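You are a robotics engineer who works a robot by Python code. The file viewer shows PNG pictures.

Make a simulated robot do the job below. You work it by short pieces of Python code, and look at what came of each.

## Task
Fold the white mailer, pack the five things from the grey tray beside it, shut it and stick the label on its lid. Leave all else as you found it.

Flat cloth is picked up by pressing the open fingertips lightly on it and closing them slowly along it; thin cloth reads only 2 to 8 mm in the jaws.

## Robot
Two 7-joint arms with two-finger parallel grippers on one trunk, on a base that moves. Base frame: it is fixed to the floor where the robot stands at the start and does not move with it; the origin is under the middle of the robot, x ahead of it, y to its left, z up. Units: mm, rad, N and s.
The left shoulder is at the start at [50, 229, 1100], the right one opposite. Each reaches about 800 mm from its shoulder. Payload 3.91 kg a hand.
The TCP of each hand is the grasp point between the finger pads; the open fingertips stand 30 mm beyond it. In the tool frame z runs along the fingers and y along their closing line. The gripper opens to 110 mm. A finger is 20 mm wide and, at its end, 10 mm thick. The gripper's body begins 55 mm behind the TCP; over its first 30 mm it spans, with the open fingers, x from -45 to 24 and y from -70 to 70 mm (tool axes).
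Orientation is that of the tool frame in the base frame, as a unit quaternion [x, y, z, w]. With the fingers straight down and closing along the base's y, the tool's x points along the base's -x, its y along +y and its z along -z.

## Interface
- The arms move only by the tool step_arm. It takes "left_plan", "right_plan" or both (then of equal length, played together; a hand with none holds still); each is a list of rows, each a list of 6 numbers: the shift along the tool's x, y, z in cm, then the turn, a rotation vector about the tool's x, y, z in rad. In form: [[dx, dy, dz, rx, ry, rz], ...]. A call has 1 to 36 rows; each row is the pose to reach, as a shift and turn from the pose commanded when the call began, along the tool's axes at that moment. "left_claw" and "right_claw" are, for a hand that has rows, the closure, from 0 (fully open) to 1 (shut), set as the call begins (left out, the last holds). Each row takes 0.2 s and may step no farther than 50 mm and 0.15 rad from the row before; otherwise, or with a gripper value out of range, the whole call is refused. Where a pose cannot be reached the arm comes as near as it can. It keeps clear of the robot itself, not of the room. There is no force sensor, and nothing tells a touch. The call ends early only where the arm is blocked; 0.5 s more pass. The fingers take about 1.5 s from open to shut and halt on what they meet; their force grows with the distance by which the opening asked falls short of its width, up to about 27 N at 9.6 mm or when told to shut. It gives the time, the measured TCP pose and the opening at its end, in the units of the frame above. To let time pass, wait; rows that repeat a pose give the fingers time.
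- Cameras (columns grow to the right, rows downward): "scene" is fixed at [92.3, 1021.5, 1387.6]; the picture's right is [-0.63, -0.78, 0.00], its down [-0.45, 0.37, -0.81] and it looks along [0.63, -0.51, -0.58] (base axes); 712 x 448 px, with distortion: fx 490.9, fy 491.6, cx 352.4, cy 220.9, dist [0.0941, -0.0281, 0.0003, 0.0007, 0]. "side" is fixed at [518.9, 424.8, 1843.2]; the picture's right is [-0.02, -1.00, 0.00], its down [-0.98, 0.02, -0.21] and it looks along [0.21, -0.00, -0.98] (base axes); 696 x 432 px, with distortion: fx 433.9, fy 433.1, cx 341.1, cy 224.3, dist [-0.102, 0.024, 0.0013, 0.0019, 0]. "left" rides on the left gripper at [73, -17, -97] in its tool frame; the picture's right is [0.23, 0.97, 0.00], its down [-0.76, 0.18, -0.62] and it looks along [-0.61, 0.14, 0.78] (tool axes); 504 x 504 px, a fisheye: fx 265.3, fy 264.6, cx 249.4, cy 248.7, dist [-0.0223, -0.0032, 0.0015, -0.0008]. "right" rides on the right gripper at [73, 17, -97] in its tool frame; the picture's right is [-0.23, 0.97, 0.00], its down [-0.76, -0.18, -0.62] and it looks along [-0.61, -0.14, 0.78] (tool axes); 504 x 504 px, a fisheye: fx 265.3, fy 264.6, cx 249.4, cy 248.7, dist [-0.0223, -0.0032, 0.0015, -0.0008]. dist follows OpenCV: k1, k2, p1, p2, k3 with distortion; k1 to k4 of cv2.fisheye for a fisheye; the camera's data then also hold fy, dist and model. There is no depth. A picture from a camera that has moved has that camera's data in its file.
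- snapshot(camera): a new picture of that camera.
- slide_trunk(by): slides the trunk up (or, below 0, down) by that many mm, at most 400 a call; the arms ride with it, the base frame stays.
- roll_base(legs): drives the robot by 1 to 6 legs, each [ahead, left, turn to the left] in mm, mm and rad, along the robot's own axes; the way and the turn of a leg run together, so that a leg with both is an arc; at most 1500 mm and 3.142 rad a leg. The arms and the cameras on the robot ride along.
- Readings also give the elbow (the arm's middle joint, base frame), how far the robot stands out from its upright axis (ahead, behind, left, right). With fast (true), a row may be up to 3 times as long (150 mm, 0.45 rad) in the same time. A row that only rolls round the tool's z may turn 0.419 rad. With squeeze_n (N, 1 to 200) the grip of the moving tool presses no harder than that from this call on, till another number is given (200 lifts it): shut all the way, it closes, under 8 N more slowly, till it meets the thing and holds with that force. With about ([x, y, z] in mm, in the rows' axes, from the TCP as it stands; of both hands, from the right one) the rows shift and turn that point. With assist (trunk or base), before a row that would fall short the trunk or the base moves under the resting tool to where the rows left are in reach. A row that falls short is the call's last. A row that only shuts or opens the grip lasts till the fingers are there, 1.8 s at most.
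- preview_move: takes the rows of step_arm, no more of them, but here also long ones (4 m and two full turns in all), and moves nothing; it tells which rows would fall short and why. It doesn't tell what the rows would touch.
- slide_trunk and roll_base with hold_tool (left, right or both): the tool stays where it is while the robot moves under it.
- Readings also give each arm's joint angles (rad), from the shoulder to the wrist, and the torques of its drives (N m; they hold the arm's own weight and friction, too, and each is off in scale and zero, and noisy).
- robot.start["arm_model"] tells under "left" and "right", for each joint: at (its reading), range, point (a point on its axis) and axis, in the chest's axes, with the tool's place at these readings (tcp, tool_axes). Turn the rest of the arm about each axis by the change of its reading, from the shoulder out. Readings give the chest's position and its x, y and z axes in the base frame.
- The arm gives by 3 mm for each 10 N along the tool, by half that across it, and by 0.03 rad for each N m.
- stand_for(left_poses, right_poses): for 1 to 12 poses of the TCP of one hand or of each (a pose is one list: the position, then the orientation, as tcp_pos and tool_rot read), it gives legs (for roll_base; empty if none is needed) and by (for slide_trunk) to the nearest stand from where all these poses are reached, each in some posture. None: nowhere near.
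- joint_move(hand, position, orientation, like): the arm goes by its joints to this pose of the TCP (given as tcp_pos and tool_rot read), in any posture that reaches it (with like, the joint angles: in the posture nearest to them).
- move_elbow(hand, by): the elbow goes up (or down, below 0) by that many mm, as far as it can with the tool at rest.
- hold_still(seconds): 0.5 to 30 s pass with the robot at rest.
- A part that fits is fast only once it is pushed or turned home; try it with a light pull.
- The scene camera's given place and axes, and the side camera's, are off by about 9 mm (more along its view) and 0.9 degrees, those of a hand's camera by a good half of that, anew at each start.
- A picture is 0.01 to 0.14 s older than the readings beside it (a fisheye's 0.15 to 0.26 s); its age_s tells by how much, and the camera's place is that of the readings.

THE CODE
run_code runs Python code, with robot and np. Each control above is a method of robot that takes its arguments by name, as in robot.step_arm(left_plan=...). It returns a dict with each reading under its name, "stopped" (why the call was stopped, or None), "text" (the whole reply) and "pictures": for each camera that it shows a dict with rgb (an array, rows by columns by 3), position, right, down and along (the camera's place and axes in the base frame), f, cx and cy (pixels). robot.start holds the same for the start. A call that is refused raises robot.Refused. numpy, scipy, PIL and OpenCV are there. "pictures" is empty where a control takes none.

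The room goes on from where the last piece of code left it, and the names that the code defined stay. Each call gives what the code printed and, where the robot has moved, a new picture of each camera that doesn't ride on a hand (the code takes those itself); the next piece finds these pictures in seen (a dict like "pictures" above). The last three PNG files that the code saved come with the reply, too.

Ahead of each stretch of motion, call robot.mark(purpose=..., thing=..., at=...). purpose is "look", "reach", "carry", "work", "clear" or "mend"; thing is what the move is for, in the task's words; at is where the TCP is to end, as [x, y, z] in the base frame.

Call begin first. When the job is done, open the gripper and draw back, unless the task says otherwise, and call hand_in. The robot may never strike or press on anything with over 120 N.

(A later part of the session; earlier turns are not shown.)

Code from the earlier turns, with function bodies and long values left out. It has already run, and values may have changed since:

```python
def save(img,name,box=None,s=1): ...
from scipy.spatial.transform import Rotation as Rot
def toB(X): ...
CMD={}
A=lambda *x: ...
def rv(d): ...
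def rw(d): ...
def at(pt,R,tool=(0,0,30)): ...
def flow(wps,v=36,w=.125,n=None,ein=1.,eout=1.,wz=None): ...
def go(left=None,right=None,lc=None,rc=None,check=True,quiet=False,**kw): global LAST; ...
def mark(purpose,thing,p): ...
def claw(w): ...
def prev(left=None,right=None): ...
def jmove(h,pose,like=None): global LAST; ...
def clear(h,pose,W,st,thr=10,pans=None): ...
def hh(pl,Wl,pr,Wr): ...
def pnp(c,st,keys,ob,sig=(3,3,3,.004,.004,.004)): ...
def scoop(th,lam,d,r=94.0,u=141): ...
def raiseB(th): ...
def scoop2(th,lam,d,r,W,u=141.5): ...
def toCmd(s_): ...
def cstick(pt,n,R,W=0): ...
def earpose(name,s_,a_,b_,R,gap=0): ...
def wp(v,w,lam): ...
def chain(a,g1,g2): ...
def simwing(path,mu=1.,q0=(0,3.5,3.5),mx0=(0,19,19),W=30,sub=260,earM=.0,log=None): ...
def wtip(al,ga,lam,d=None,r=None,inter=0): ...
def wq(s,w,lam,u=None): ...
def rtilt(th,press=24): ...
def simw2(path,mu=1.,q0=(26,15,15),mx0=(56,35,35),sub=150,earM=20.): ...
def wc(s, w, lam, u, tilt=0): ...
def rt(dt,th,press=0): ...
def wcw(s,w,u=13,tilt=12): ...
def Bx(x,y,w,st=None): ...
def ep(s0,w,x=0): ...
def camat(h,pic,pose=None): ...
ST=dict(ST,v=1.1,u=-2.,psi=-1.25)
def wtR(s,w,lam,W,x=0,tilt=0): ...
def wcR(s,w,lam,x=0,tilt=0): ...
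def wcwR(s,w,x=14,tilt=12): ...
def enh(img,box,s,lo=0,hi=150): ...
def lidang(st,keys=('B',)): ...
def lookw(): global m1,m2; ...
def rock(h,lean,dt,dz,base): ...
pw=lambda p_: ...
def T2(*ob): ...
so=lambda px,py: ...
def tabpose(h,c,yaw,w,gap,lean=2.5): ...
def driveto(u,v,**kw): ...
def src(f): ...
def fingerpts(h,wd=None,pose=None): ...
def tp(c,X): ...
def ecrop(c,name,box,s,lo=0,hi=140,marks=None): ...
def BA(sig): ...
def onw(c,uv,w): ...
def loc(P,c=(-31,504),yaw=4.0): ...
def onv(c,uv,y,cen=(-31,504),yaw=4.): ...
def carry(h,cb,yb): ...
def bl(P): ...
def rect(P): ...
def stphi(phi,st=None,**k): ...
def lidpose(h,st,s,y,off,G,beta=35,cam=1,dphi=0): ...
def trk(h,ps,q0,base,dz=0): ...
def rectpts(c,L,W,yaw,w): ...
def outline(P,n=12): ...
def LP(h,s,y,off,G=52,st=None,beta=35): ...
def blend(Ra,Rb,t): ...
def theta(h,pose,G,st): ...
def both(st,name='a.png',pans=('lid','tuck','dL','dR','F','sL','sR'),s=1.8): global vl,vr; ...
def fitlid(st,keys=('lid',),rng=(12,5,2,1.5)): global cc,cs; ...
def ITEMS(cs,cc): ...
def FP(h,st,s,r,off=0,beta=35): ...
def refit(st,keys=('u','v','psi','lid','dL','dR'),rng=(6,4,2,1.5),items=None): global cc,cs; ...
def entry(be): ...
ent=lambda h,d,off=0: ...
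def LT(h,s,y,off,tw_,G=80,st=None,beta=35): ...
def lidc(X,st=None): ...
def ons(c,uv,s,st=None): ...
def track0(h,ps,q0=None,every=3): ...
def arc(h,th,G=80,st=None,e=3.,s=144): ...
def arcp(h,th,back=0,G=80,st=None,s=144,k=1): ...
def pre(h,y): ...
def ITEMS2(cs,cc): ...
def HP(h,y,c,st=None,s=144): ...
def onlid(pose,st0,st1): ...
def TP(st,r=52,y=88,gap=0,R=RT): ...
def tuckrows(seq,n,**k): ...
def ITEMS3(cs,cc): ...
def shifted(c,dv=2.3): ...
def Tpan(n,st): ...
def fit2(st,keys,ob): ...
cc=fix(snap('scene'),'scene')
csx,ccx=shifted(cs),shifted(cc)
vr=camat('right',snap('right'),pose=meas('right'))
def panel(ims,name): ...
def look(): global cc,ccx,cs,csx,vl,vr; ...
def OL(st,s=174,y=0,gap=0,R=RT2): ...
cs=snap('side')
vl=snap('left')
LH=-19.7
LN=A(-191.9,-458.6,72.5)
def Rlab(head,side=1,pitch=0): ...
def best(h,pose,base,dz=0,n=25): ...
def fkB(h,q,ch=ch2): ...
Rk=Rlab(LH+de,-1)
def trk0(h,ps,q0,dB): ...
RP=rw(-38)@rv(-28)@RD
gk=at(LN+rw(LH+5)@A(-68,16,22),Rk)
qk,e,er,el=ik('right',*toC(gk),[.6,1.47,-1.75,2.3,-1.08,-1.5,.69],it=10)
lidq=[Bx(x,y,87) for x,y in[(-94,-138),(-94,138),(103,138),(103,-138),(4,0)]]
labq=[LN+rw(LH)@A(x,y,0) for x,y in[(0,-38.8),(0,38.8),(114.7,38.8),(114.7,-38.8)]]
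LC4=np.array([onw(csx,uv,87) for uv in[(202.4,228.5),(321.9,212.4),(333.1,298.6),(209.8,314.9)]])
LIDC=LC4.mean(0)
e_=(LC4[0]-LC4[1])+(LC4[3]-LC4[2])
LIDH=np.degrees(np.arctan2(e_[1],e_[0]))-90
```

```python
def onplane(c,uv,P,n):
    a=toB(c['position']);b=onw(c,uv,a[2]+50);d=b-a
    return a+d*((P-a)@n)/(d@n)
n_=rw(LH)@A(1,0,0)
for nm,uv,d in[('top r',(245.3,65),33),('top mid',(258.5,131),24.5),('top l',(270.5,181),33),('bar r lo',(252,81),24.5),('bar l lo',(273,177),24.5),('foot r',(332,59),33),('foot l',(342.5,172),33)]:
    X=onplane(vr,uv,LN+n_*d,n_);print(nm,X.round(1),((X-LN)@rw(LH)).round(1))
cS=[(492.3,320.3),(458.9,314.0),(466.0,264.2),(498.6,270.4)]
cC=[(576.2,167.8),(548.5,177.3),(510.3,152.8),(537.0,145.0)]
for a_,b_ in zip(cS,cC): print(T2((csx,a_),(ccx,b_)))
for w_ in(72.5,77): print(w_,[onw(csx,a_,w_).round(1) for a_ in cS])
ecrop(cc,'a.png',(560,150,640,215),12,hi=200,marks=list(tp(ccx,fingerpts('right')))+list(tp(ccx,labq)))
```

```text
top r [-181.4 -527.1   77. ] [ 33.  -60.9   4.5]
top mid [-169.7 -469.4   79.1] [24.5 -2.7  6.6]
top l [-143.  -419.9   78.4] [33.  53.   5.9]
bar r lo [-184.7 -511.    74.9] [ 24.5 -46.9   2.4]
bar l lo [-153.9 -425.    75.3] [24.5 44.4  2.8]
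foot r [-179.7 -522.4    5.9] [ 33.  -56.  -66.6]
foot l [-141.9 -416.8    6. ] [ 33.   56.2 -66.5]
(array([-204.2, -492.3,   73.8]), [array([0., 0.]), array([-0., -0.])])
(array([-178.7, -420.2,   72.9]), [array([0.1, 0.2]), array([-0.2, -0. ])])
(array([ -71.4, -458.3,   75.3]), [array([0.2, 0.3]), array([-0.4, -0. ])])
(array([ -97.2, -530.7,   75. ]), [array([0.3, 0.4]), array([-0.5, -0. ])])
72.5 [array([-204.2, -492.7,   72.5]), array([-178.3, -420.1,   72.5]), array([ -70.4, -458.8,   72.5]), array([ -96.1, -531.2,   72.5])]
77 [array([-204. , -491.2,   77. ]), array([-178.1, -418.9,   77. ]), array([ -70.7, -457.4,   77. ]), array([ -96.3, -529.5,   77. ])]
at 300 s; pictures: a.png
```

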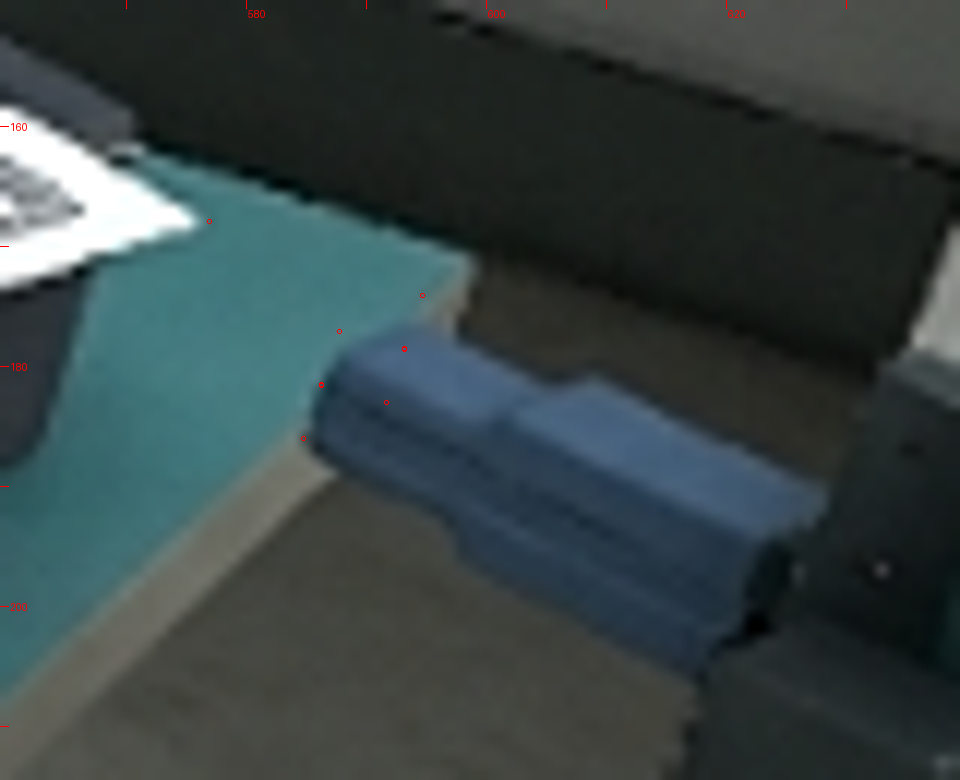

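```python
LN=A(-191.8,-458.1,77)
pk=at(LN+rw(LH)@A(17,0,0),Rk)
pR=flow([CMD['right'],at(LN+rw(LH)@A(-18,1,2),Rk),pk],v=22,ein=1.5,eout=1.5)
mark('reach','label',pk[0])
go(None,pR,rc=claw(26))
look()
labq=[LN+rw(LH)@A(x,y,0) for x,y in[(0,-38.8),(0,38.8),(114.7,38.8),(114.7,-38.8)]]
ecrop(vr,'a.png',(150,60,400,320),4,hi=200,marks=list(tp(vr,labq))+list(tp(vr,fingerpts('right'))))
ecrop(cc,'b.png',(485,125,625,215),8,hi=230)
ecrop(cs,'c.png',(435,250,525,360),8,hi=230,marks=list(tp(csx,fingerpts('right'))))
```

```text
right 6 rows; step [22.1  0. ] | every row is in reach
left tcp [-198.3  164.   174.9] err [ 0.5 -0.8 -1.6] rot err [-0.007  0.006  0.004] w 0.0 q [ 0.81  0.97 -0.62  2.22  1.24 -1.56  0.32] elb [-427.  439.  214.]
right tcp [-203.8 -456.6   77.1] err [ 1.  -0.3  0.1] rot err [-0.002  0.     0.001] w 26.2 q [ 0.68  1.44 -1.62  2.08 -0.96 -1.26  0.75] elb [-536. -574.  283.]
t 301.5 stopped None chest [-622.  -38.  330.]
at 301 s; pictures: scene, side, a.png, b.png, c.png
```

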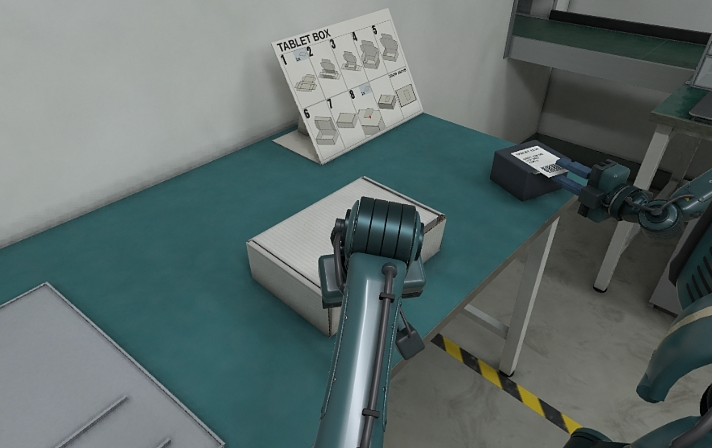

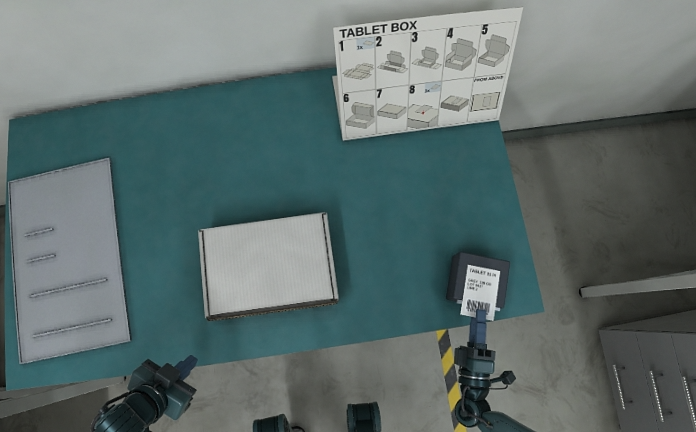

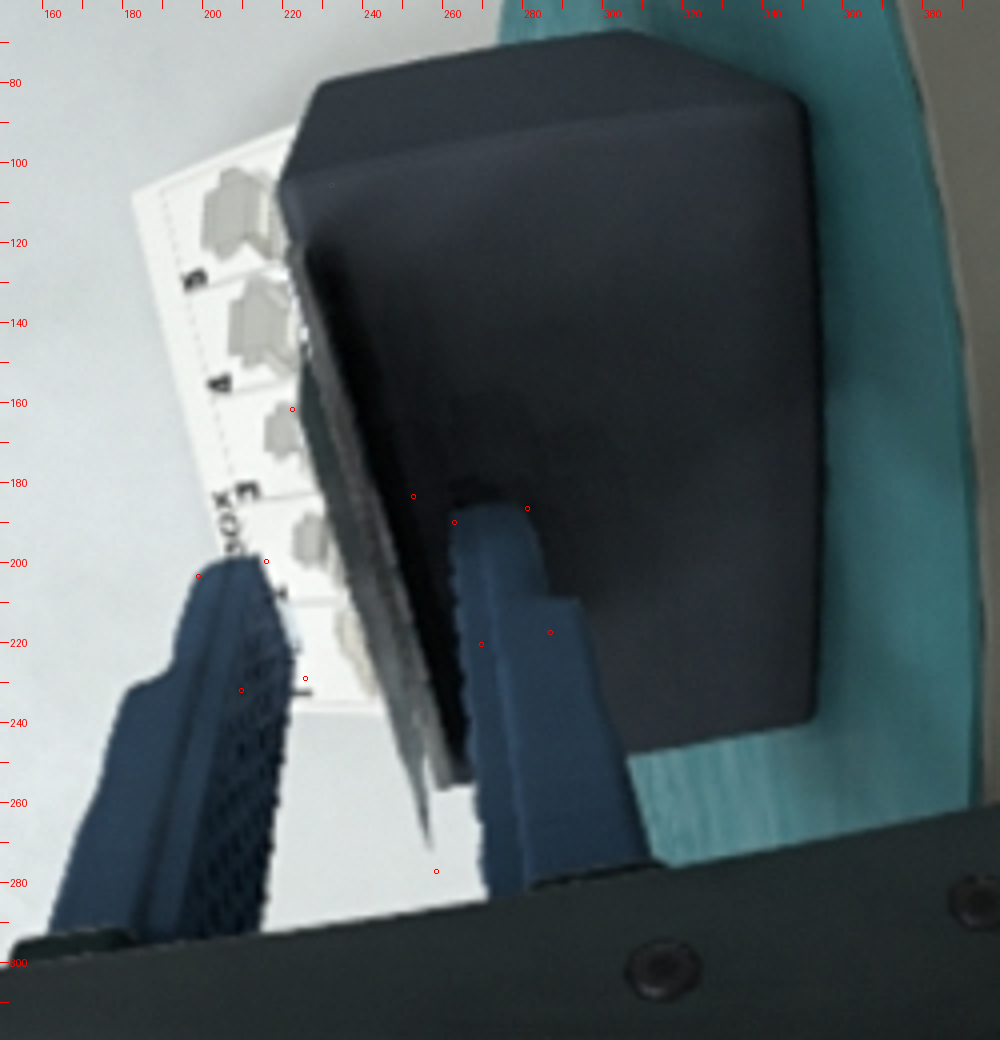

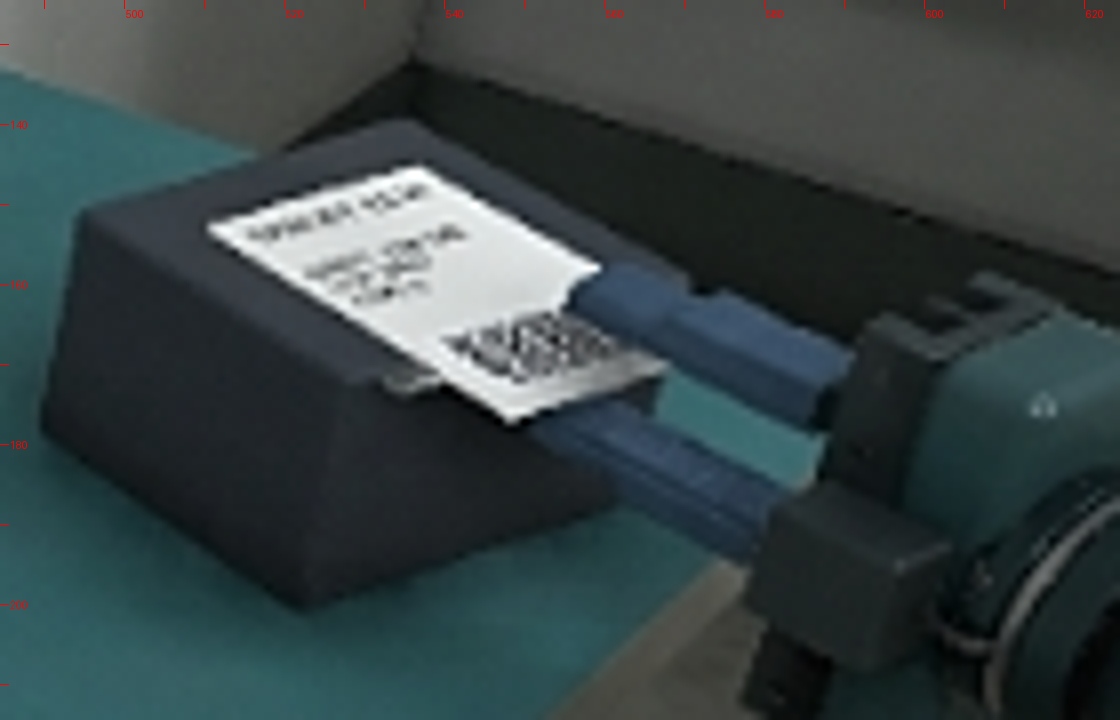

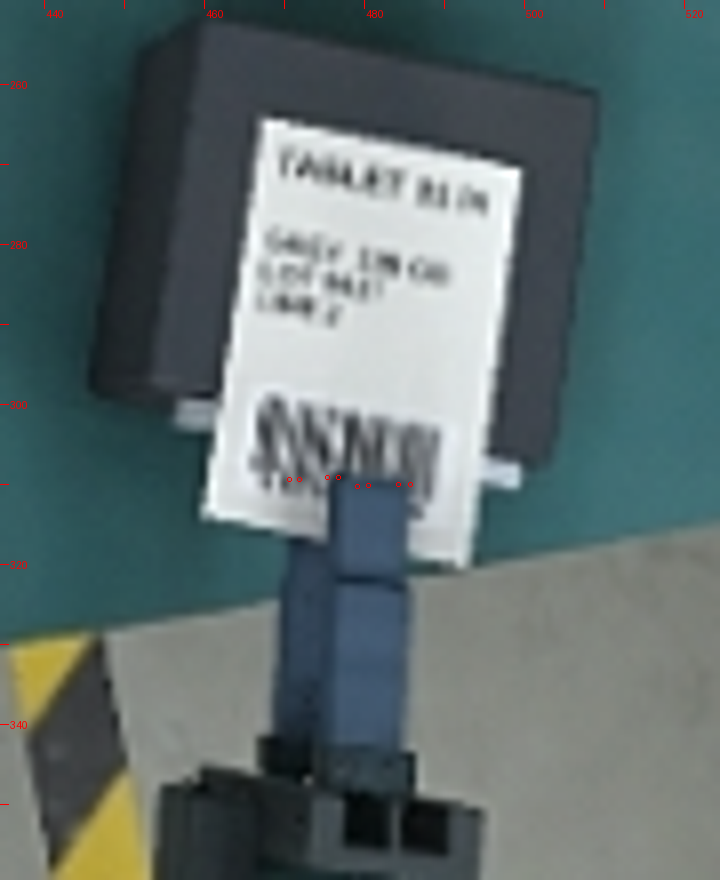

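```python
mark('reach','label',pk[0])
go(None,[CMD['right']],rc=1,check=False)
FE=LN+rw(LH)@A(114.7,0,0);axl=rw(LH)@A(0,1,0)
def peel(deg,d=(0,0,0)):
    Rr=Rot.from_rotvec(axl*np.radians(deg)).as_matrix();return (FE+Rr@(pk[0]-FE)+rw(LH)@A(*d),Rr@pk[1])
pR=flow([pk,peel(5,(0,0,1)),peel(7,(-2,0,9))],v=8,w=.05,ein=1,eout=1)
print(pR[-1][0]-pk[0])
mark('work','label',pR[-1][0])
go(None,pR)
look()
ecrop(vr,'a.png',(150,60,400,320),4,hi=200)
ecrop(cc,'b.png',(485,115,625,215),8,hi=230)
ecrop(cs,'c.png',(435,250,525,360),8,hi=230,marks=list(tp(csx,fingerpts('right'))))
```

```text
left tcp [-198.3  164.   174.9] err [ 0.5 -0.8 -1.6] rot err [-0.007  0.006  0.004] w 0.0 q [ 0.81  0.97 -0.62  2.22  1.24 -1.56  0.32] elb [-427.  439.  214.]
right tcp [-203.6 -457.6   77.3] err [ 1.3 -1.4  0.3] rot err [-0.002  0.     0.001] w 0.2 q [ 0.68  1.44 -1.62  2.08 -0.96 -1.27  0.75] elb [-536. -574.  283.]
t 302.2 stopped None chest [-622.  -38.  330.]
[-0.988  0.354 24.549]
right 5 rows; step [7.028 0.044] | every row is in reach
left tcp [-198.3  164.   174.9] err [ 0.5 -0.8 -1.6] rot err [-0.007  0.006  0.004] w 0.0 q [ 0.81  0.97 -0.62  2.22  1.24 -1.56  0.32] elb [-427.  439.  214.]
right tcp [-206.6 -455.   101. ] err [-0.8  0.9 -0.5] rot err [ 0.004 -0.004 -0.003] w 0.1 q [ 0.73  1.55 -1.57  2.21 -0.78 -1.14  0.65] elb [-555. -577.  311.]
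t 303.5 stopped None chest [-622.  -38.  330.]
at 304 s; pictures: scene, side, a.png, b.png, c.png
```

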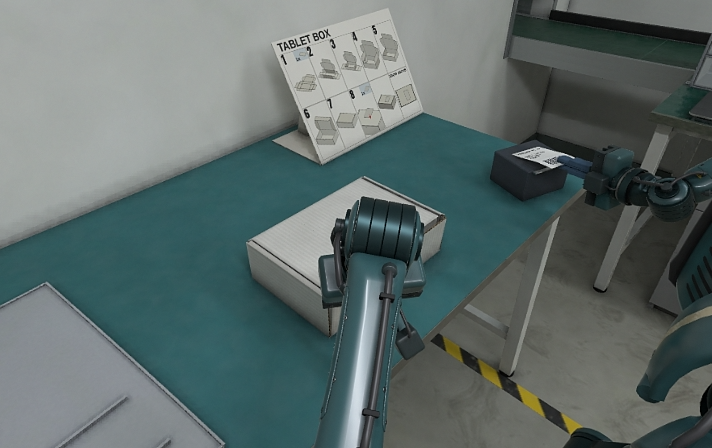

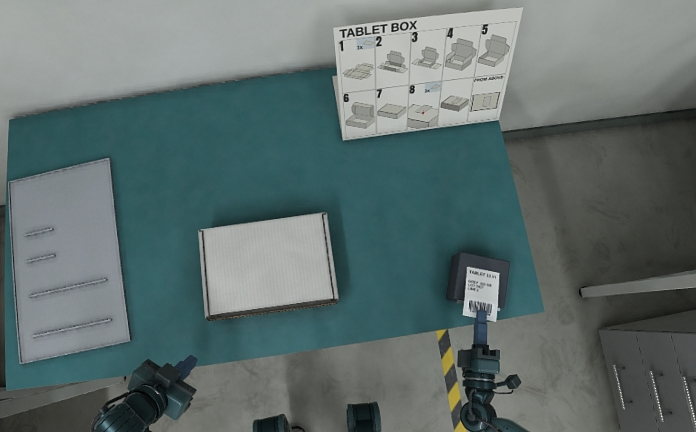

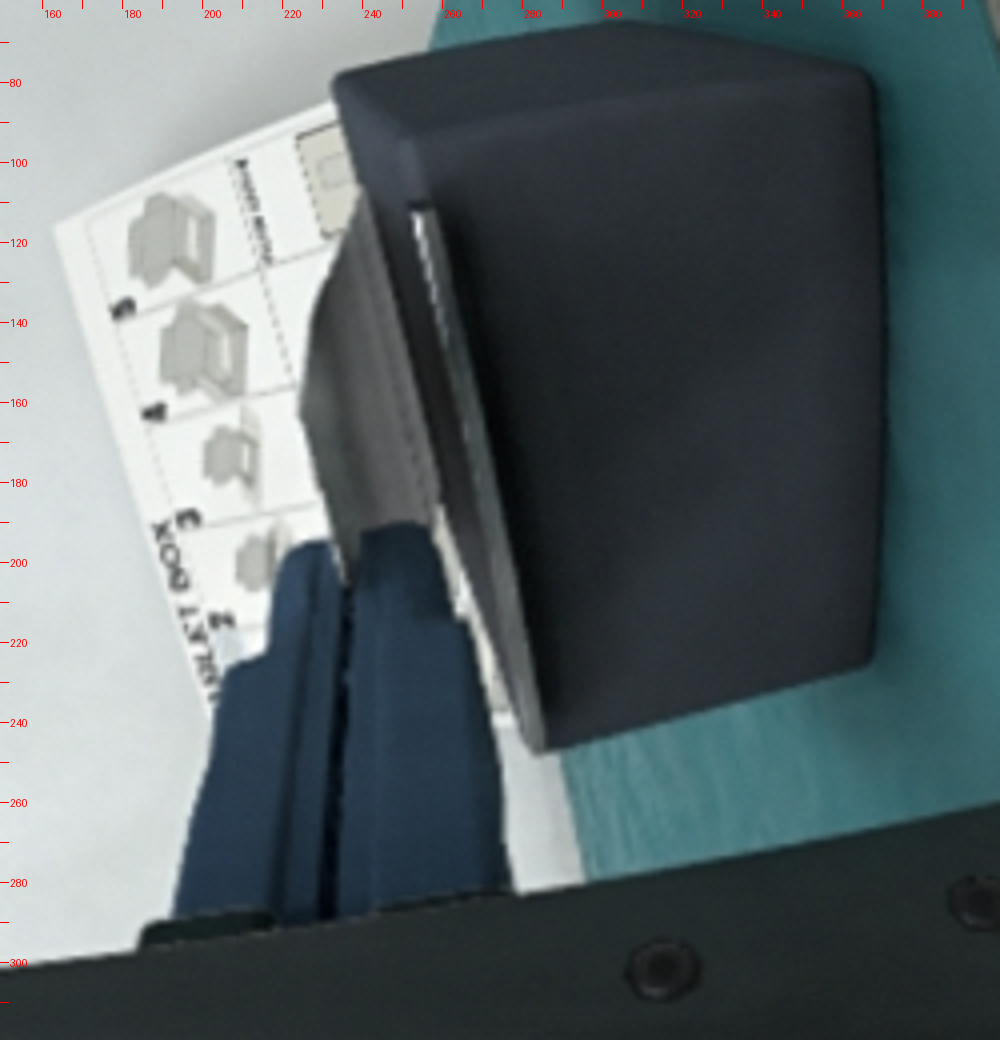

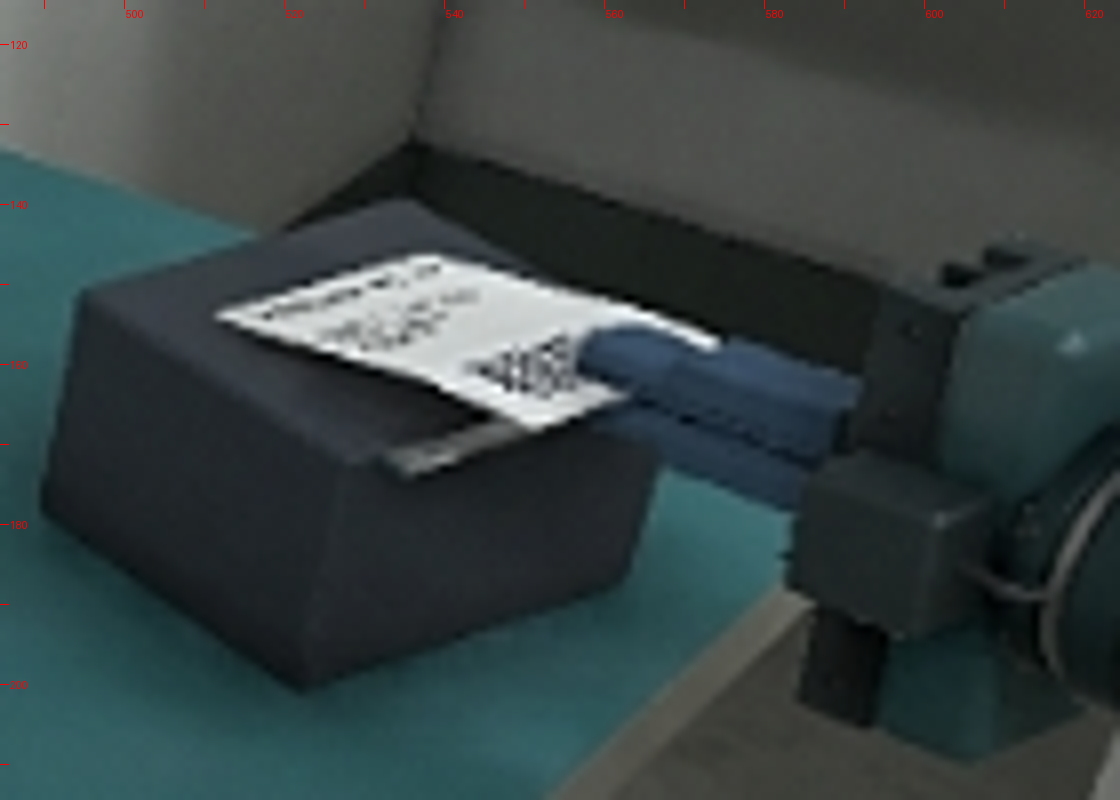

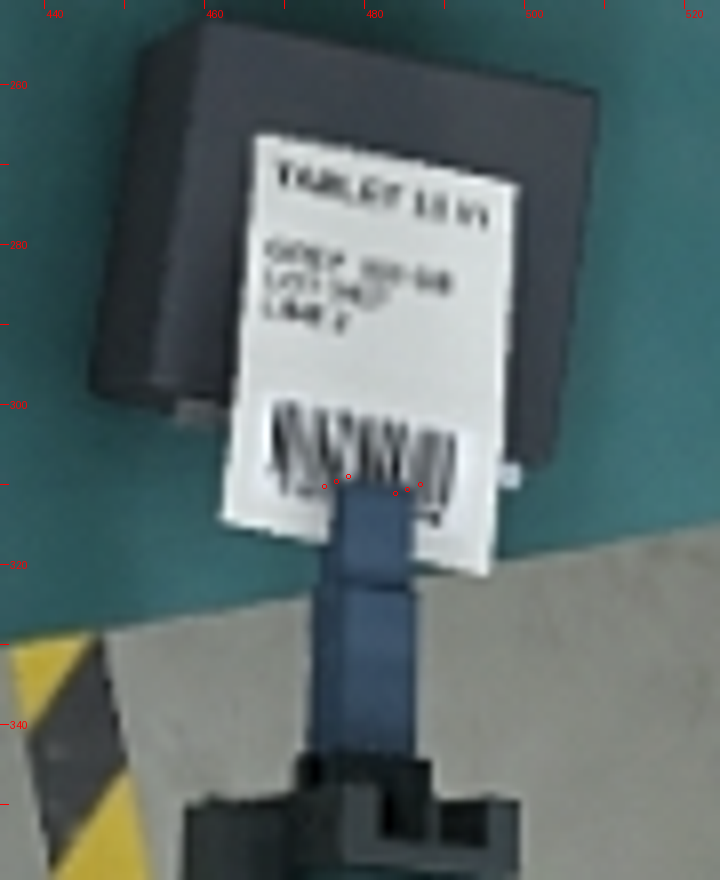

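```python
def Lx(x,y,w): return A(LIDC[0],LIDC[1],w)+rw(LIDH)@A(x,y,0)
Rq_=Rlab(LIDH+5,-1,0)
tip0=CMD['right'][0]+CMD['right'][1]@A(0,0,30);print(tip0)
mid=at(A(-125,-270,170),blend(Rk,Rq_,.55))
pR=flow([CMD['right'],at(tip0+A(2,18,42),blend(CMD['right'][1],Rk,.6)),mid],v=28,w=.1,ein=1.5,eout=1.5)
hovL=at(Lx(20,110,150),RP)
pL=flow([CMD['left'],hovL],n=len(pR))
qe=track0('right',pR)
track0('right',flow([mid,at(Lx(-40,0,165),Rq_),at(Lx(-40,0,101),Rlab(LIDH+5,-1,7))]),qe)
track0('left',pL)
print([clear('left',p,0,ST,thr=15) for p in pL])
prev(pL,pR)
```

```text
[-176.992 -463.402   97.907]
0 [ 0.74  1.56 -1.57  2.23 -0.77 -1.15  0.64] elb [-556. -577.  312.] 0.0
3 [ 0.79  1.49 -1.52  2.35 -0.75 -1.25  0.48] elb [-540. -575.  299.] 0.0
6 [ 0.84  1.25 -1.49  2.36 -0.69 -1.33  0.27] elb [-485. -556.  254.] 0.0
9 [ 0.88  1.08 -1.48  2.33 -0.63 -1.36  0.16] elb [-445. -531.  227.] 0.0
0 [ 0.88  1.03 -1.48  2.31 -0.63 -1.38  0.13] elb [-434. -522.  219.] 0.0
3 [ 0.92  0.68 -1.48  2.12 -0.64 -1.45  0.02] elb [-369. -448.  179.] 0.0
6 [ 0.97  0.38 -1.49  1.87 -0.61 -1.44 -0.02] elb [-327. -363.  164.] 0.0
9 [ 0.95  0.23 -1.49  1.67 -0.51 -1.34 -0.  ] elb [-322. -320.  153.] 0.0
10 [ 0.94  0.23 -1.5   1.65 -0.5  -1.33  0.  ] elb [-325. -318.  149.] 0.0
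0 [ 0.83  0.94 -0.64  2.19  1.22 -1.57  0.31] elb [-419.  434.  213.] 0.0
3 [ 0.96  0.75 -0.72  1.91  1.15 -1.59  0.2 ] elb [-371.  393.  208.] 0.0
6 [ 1.08  0.58 -0.79  1.6   1.09 -1.55  0.07] elb [-330.  349.  217.] 0.0
9 [ 1.19  0.43 -0.83  1.29  1.06 -1.49 -0.06] elb [-301.  307.  235.] 0.0
['', '', '', '', '', '', '', '', '', '']
left 10 rows; step [24.279  0.   ] | right 10 rows; step [28.048  0.042] | every row is in reach
at 304 s; pictures: scene, side
```

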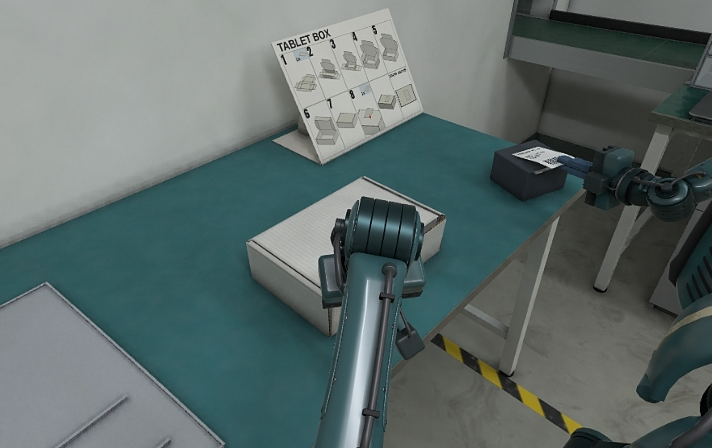

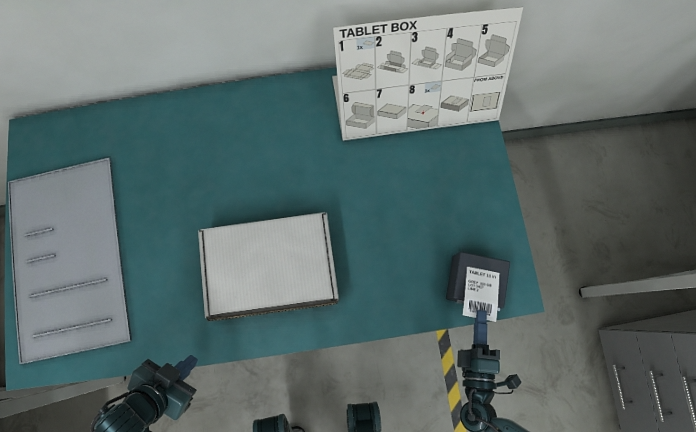

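```python
mark('carry','label',mid[0])
go(pL,pR)
look()
save(vr['rgb'],'a.png',s=2);save(vl['rgb'],'b.png',s=2)
ecrop(cs,'c.png',(330,230,450,350),8,hi=230,marks=list(tp(csx,fingerpts('right'))))
```

```text
left 10 rows; step [24.279  0.   ] | right 10 rows; step [28.048  0.042] | every row is in reach
left tcp [  8.4 108.9 173.5] err [-0.6  0.2 -3. ] rot err [-0.006  0.008  0.006] w 0.0 q [ 1.18  0.43 -0.82  1.28  1.06 -1.49 -0.05] elb [-304.  304.  234.]
right tcp [-155.8 -269.7  169.5] err [-0.9 -1.9 -0.5] rot err [ 0.001  0.001 -0.002] w 0.1 q [ 0.87  1.08 -1.47  2.32 -0.63 -1.35  0.15] elb [-447. -534.  227.]
t 305.9 stopped None chest [-622.  -38.  331.]
at 306 s; pictures: scene, side, a.png, b.png, c.png
```

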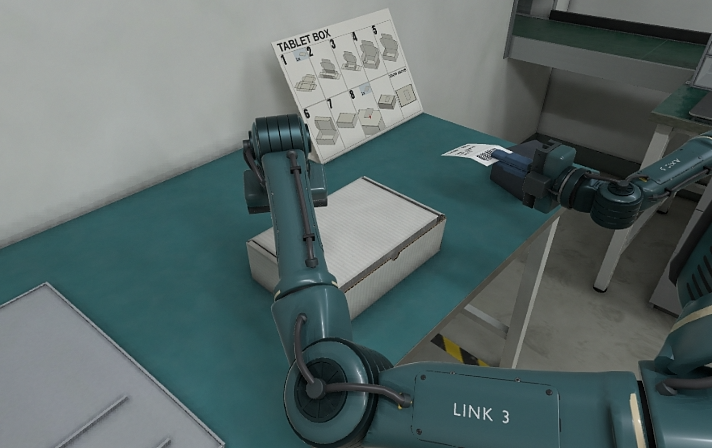

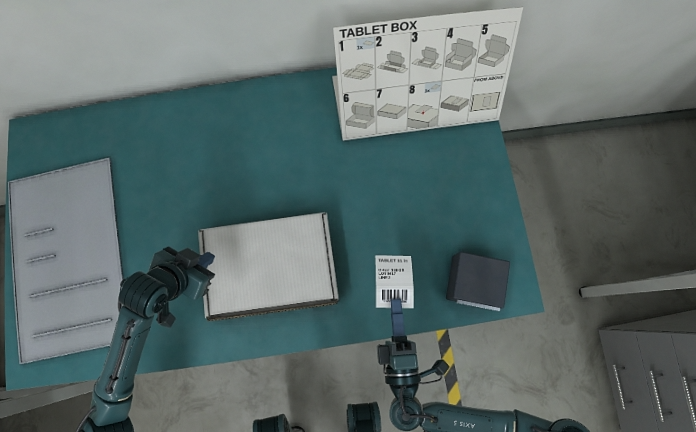

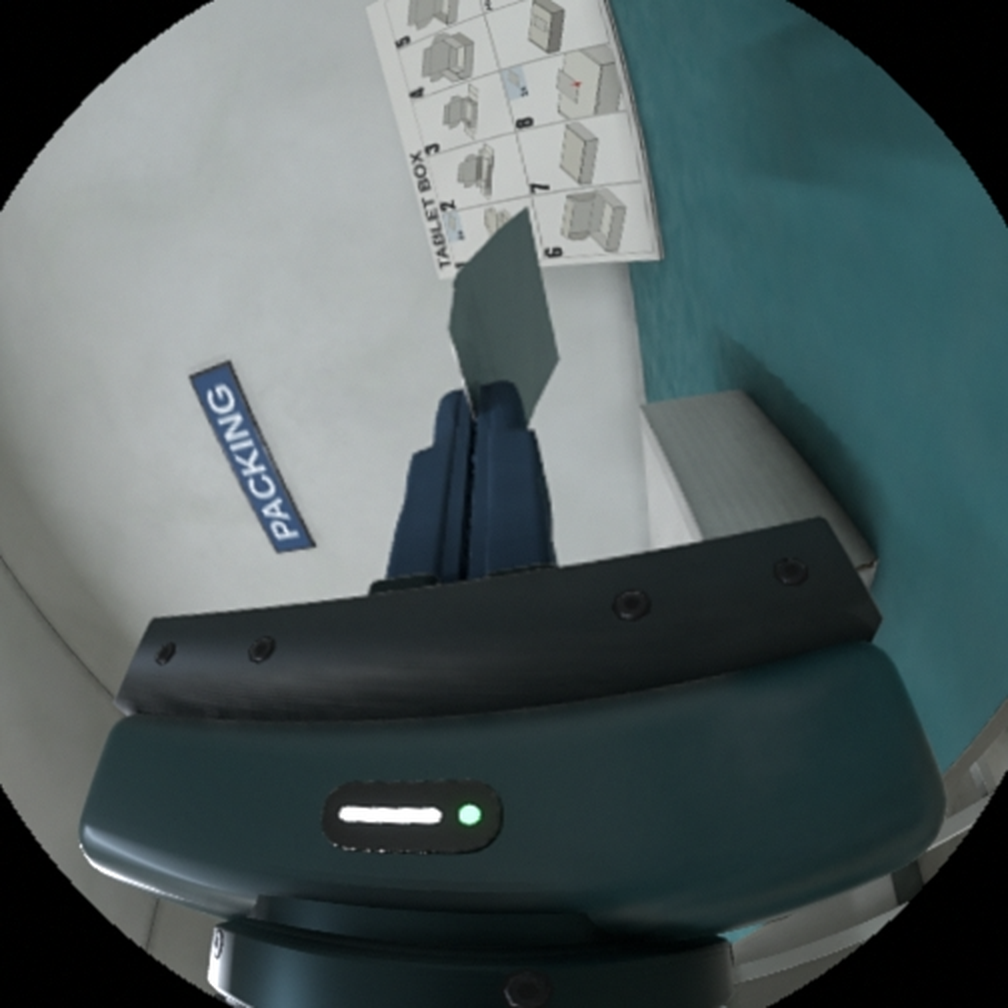

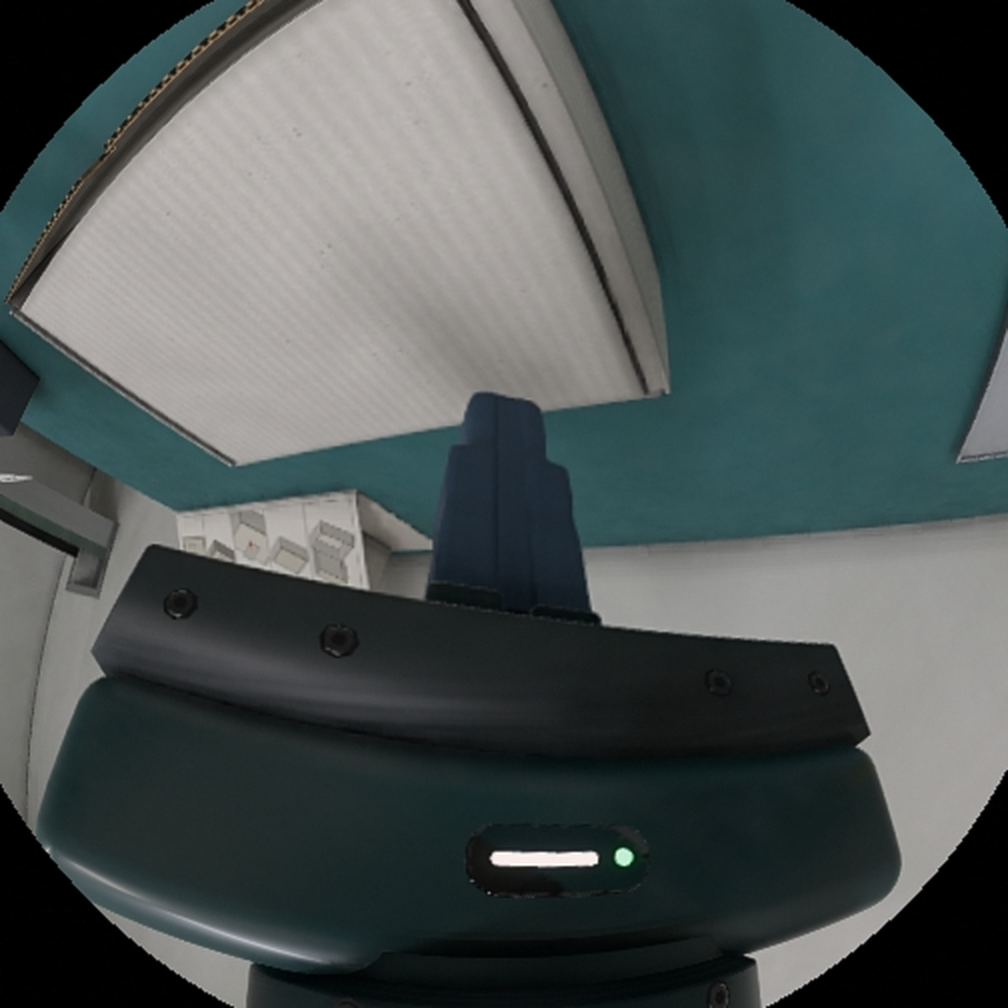

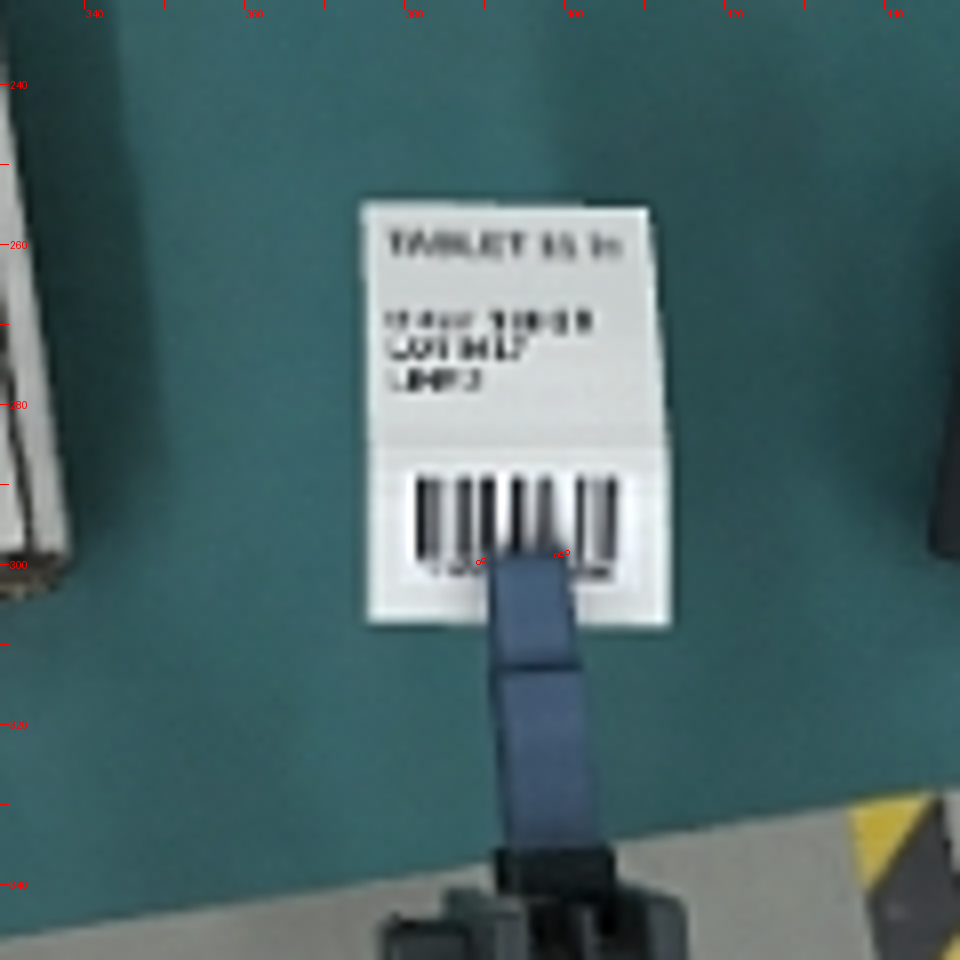

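```python
ecrop(vr,'a.png',(205,90,305,230),8,hi=200)
ecrop(cc,'b.png',(430,130,530,180),12,hi=250)
p_,R_=CMD['right']
for nm,a_,b_ in[('far r',(410.6,255.4),(263.7,103)),('far l',(374.5,254.3),(279.8,180.5)),('near r',(413.0,307.5),(223.8,163))]:
    X,e=T2((csx,a_),(vr,b_));print(nm,X,e,'tool',((X-p_)@R_).round(1))
for nm,a_ in[('near r',(413.0,307.5)),('near l',(374.9,306.9)),('kink r',(412.6,285.3)),('kink l',(375.1,284.6))]:
    X=onw(csx,a_,167);print(nm,X.round(1),'tool',((X-p_)@R_).round(1))
```

```text
far r [ -39.  -322.5  144.3] [array([-0.,  0.]), array([-0. , -0.1])] tool [ 45.9  25.7 119.7]
far l [ -25.1 -247.1  143.9] [array([ 0., -0.]), array([0., 0.])] tool [-30.3  26.1 127.9]
near r [-146.9 -304.6  169.5] [array([ 0.4, -0.2]), array([0.8, 1.9])] tool [36.1  0.5 10.7]
near r [-147.1 -304.1  167. ] tool [35.6  3.  10.5]
near l [-134.1 -227.9  167. ] tool [-41.3   3.   17.8]
kink r [-102.8 -311.3  167. ] tool [39.5  3.  55.2]
kink l [ -89.8 -235.7  167. ] tool [-36.8   3.   62.6]
at 306 s; pictures: a.png, b.png
```

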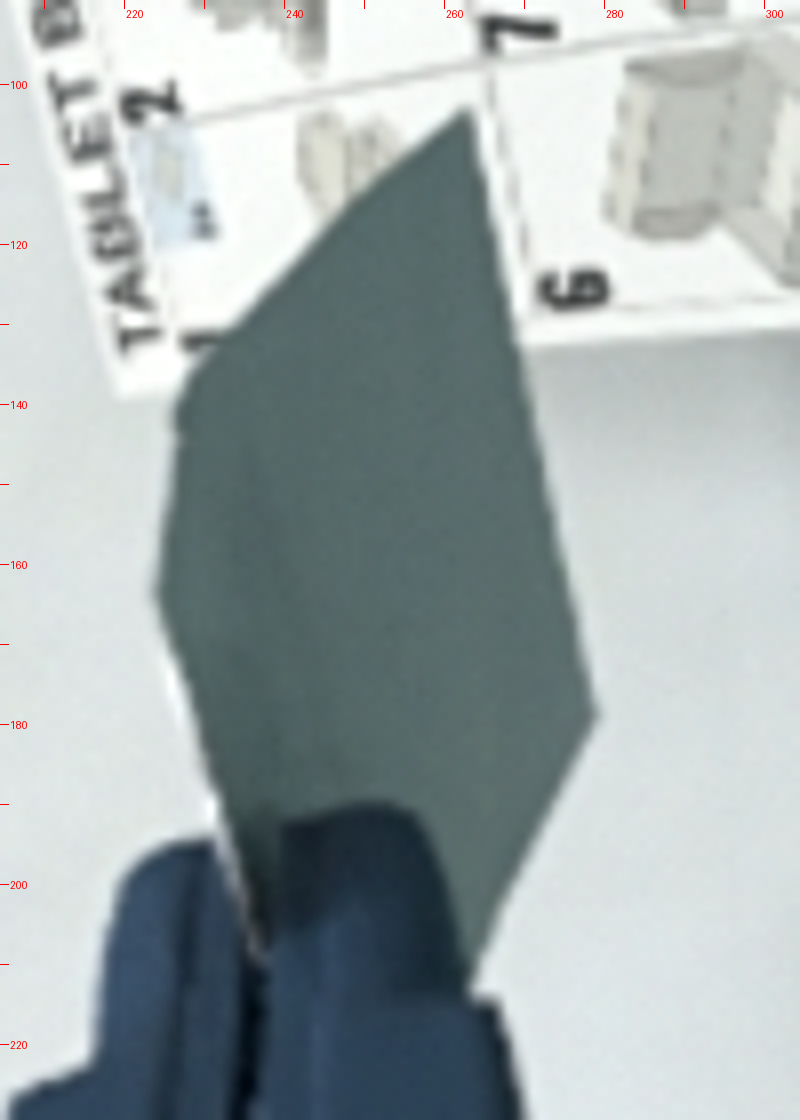

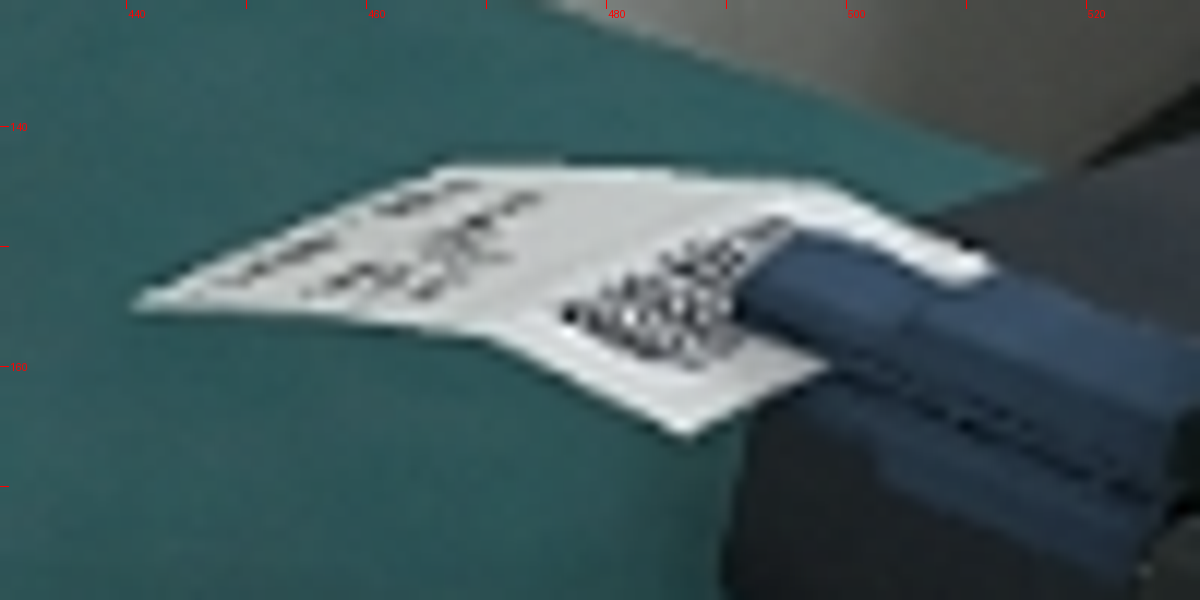

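```python
def lay(xn,h,p,y=0): return at(Lx(xn,y,87+1.5+h),rw(LIDH)@rv(p)@Rlab(5.4,-1,0),(-2.5,0,14.2))
print((rv(10)@A(1,0,0)).round(2))
pR=flow([CMD['right'],lay(-68,68,0,-95),lay(-54,46,0,-6)],v=30,ein=1.5,eout=.6)
pR+=flow([pR[-1],lay(-52.8,28,2),lay(-55,20,10)],v=12,w=.06,ein=0.01,eout=1.2)
nearL=at(Lx(38,68,120),RP)
pL=[CMD['left']]*(len(pR)-7)+flow([CMD['left'],nearL],n=7)
print(ST)
for i,p in enumerate(pR): print(i,(p[0]+p[1]@A(0,0,30)).round(),'far edge',(p[0]+p[1]@A(7.8,26,123.8)).round(),clear('right',p,0,ST,thr=15),'|',round(hh(pL[i],0,p,0)))
print(hh(at(Lx(38,0,86),RP),0,pR[-1],5),clear('right',pR[-1],6,ST,thr=15))
track0('right',pR);prev(pL,pR)
```

```text
[ 0.98  0.   -0.17]
{'u': -3.5, 'v': -9, 'psi': -1.2, 'F': 86, 'eFR': 90, 'eBR': 90, 'B': 88.3, 'lid': 91.7, 'tuck': 90, 'dL': 100, 'eBL': 90, 'eFL': 90, 'oL': 90, 'sL': 90, 'iL': 90, 'dR': 88, 'oR': 90, 'sR': 90, 'iR': 90, 'pit': 0}
0 [-121. -263.  170.] far edge [ -28. -277.  144.]  | 320
1 [-110. -245.  170.] far edge [ -17. -256.  144.]  | 302
2 [ -97. -219.  168.] far edge [  -3. -227.  142.]  | 277
3 [ -85. -194.  166.] far edge [   9. -199.  140.]  | 252
4 [ -74. -168.  164.] far edge [  20. -170.  138.]  | 226
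5 [ -65. -141.  161.] far edge [  29. -142.  135.]  | 200
6 [ -57. -115.  158.] far edge [  37. -115.  132.]  | 176
7 [-51. -88. 154.] far edge [ 43. -88. 128.]  | 153
8 [-45. -62. 148.] far edge [ 49. -62. 122.]  | 131
9 [-41. -35. 140.] far edge [ 53. -35. 114.] body:F 14 | 109
10 [-39. -16. 134.] far edge [ 55. -16. 109.] body:F 12 | 93
11 [-39. -12. 124.] far edge [ 55. -13.  97.] body:F 12 | 86
12 [-38. -10. 114.] far edge [ 54. -10.  83.] f+:lid 14, body:F 12 | 79
13 [-39. -10. 109.] far edge [ 52. -10.  73.] f+:lid 10, f+:tuck 13, body:F 15 | 74
14 [-40. -10. 106.] far edge [ 49. -10.  66.] f+:lid 9, f+:tuck 13 | 69
15 [-41. -10. 106.] far edge [ 48. -10.  64.] f+:lid 9, f+:tuck 14 | 67
24.277166484753838 f+:F 14, f+:lid 6, f+:tuck 11
0 [ 0.87  1.06 -1.47  2.31 -0.63 -1.35  0.14] elb [-441. -528.  223.] 0.0
3 [ 0.93  0.84 -1.47  2.17 -0.59 -1.3   0.08] elb [-394. -486.  200.] 0.0
6 [ 0.96  0.59 -1.48  1.98 -0.57 -1.3   0.03] elb [-351. -423.  178.] 0.0
9 [ 0.96  0.32 -1.5   1.74 -0.6  -1.33  0.03] elb [-326. -347.  159.] 0.0
12 [ 0.94  0.24 -1.51  1.64 -0.58 -1.32  0.04] elb [-325. -320.  151.] 0.0
15 [ 0.95  0.24 -1.47  1.68 -0.43 -1.33 -0.03] elb [-323. -322.  153.] 0.0
left 16 rows; step [9.317 0.   ] | right 16 rows; step [27.649  0.055] | every row is in reach
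at 306 s; pictures: scene, side
```

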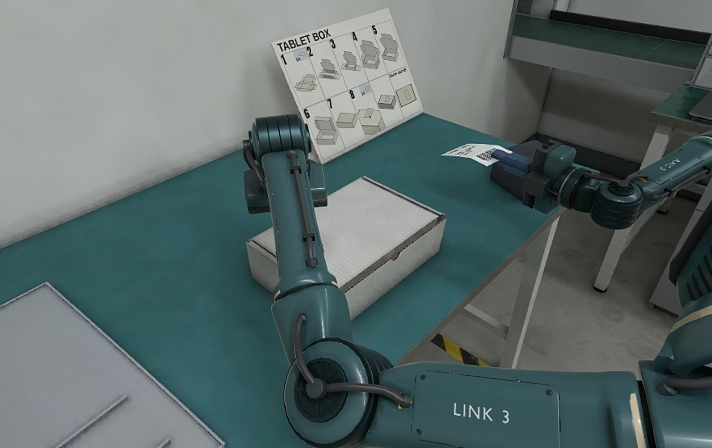

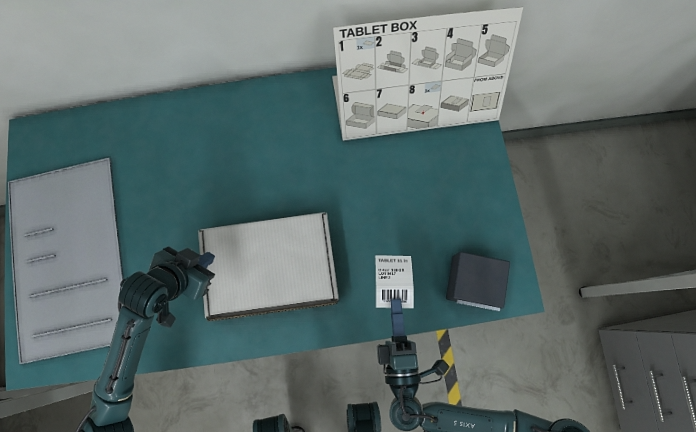

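```python
pR=flow([CMD['right'],lay(-68,68,0,-95),lay(-53,42,0,0)],v=30,ein=1.5,eout=1.6)
mark('carry','label',lay(-55,20,10)[0])
go(None,pR)
look()
p_,R_=CMD['right']
lq=[p_+R_@A(*t) for t in[(46.2,26,120),(-30.6,26,127.6),(36,0,10.5),(-41,0,17.8)]]
tq=[Lx(x,y,87) for x in(-57.35,57.35) for y in(-38.8,38.8)]
ecrop(cs,'a.png',(185,200,355,335),7,hi=230,marks=list(tp(csx,lq))+list(tp(csx,LC4)))
save(vr['rgb'],'b.png',s=2);ecrop(vl,'c.png',(0,0,340,260),3.5,hi=230,marks=list(tp(vl,tq)))
print([((x-LIDC)@rw(LIDH)).round(1) for x in lq])
```

```text
right 12 rows; step [27.689  0.035] | every row is in reach
left tcp [  8.2 109.3 173.4] err [-0.9  0.7 -3.1] rot err [-0.007  0.006  0.006] w 0.0 q [ 1.18  0.43 -0.82  1.28  1.06 -1.49 -0.05] elb [-306.  305.  228.]
right tcp [-67.7 -12.2 130.7] err [0.6 0.5 0.2] rot err [ 0.002 -0.004 -0.003] w 0.1 q [ 0.96  0.24 -1.51  1.65 -0.62 -1.33  0.04] elb [-324. -322.  154.]
t 308.8 stopped None chest [-622.  -38.  330.]
[array([ 56.9, -38.5,  17.5]), array([57.3, 38.6, 17.5]), array([-53.1, -38.7,  43.5]), array([-53. ,  38.7,  43.5])]
at 309 s; pictures: scene, side, a.png, b.png, c.png
```

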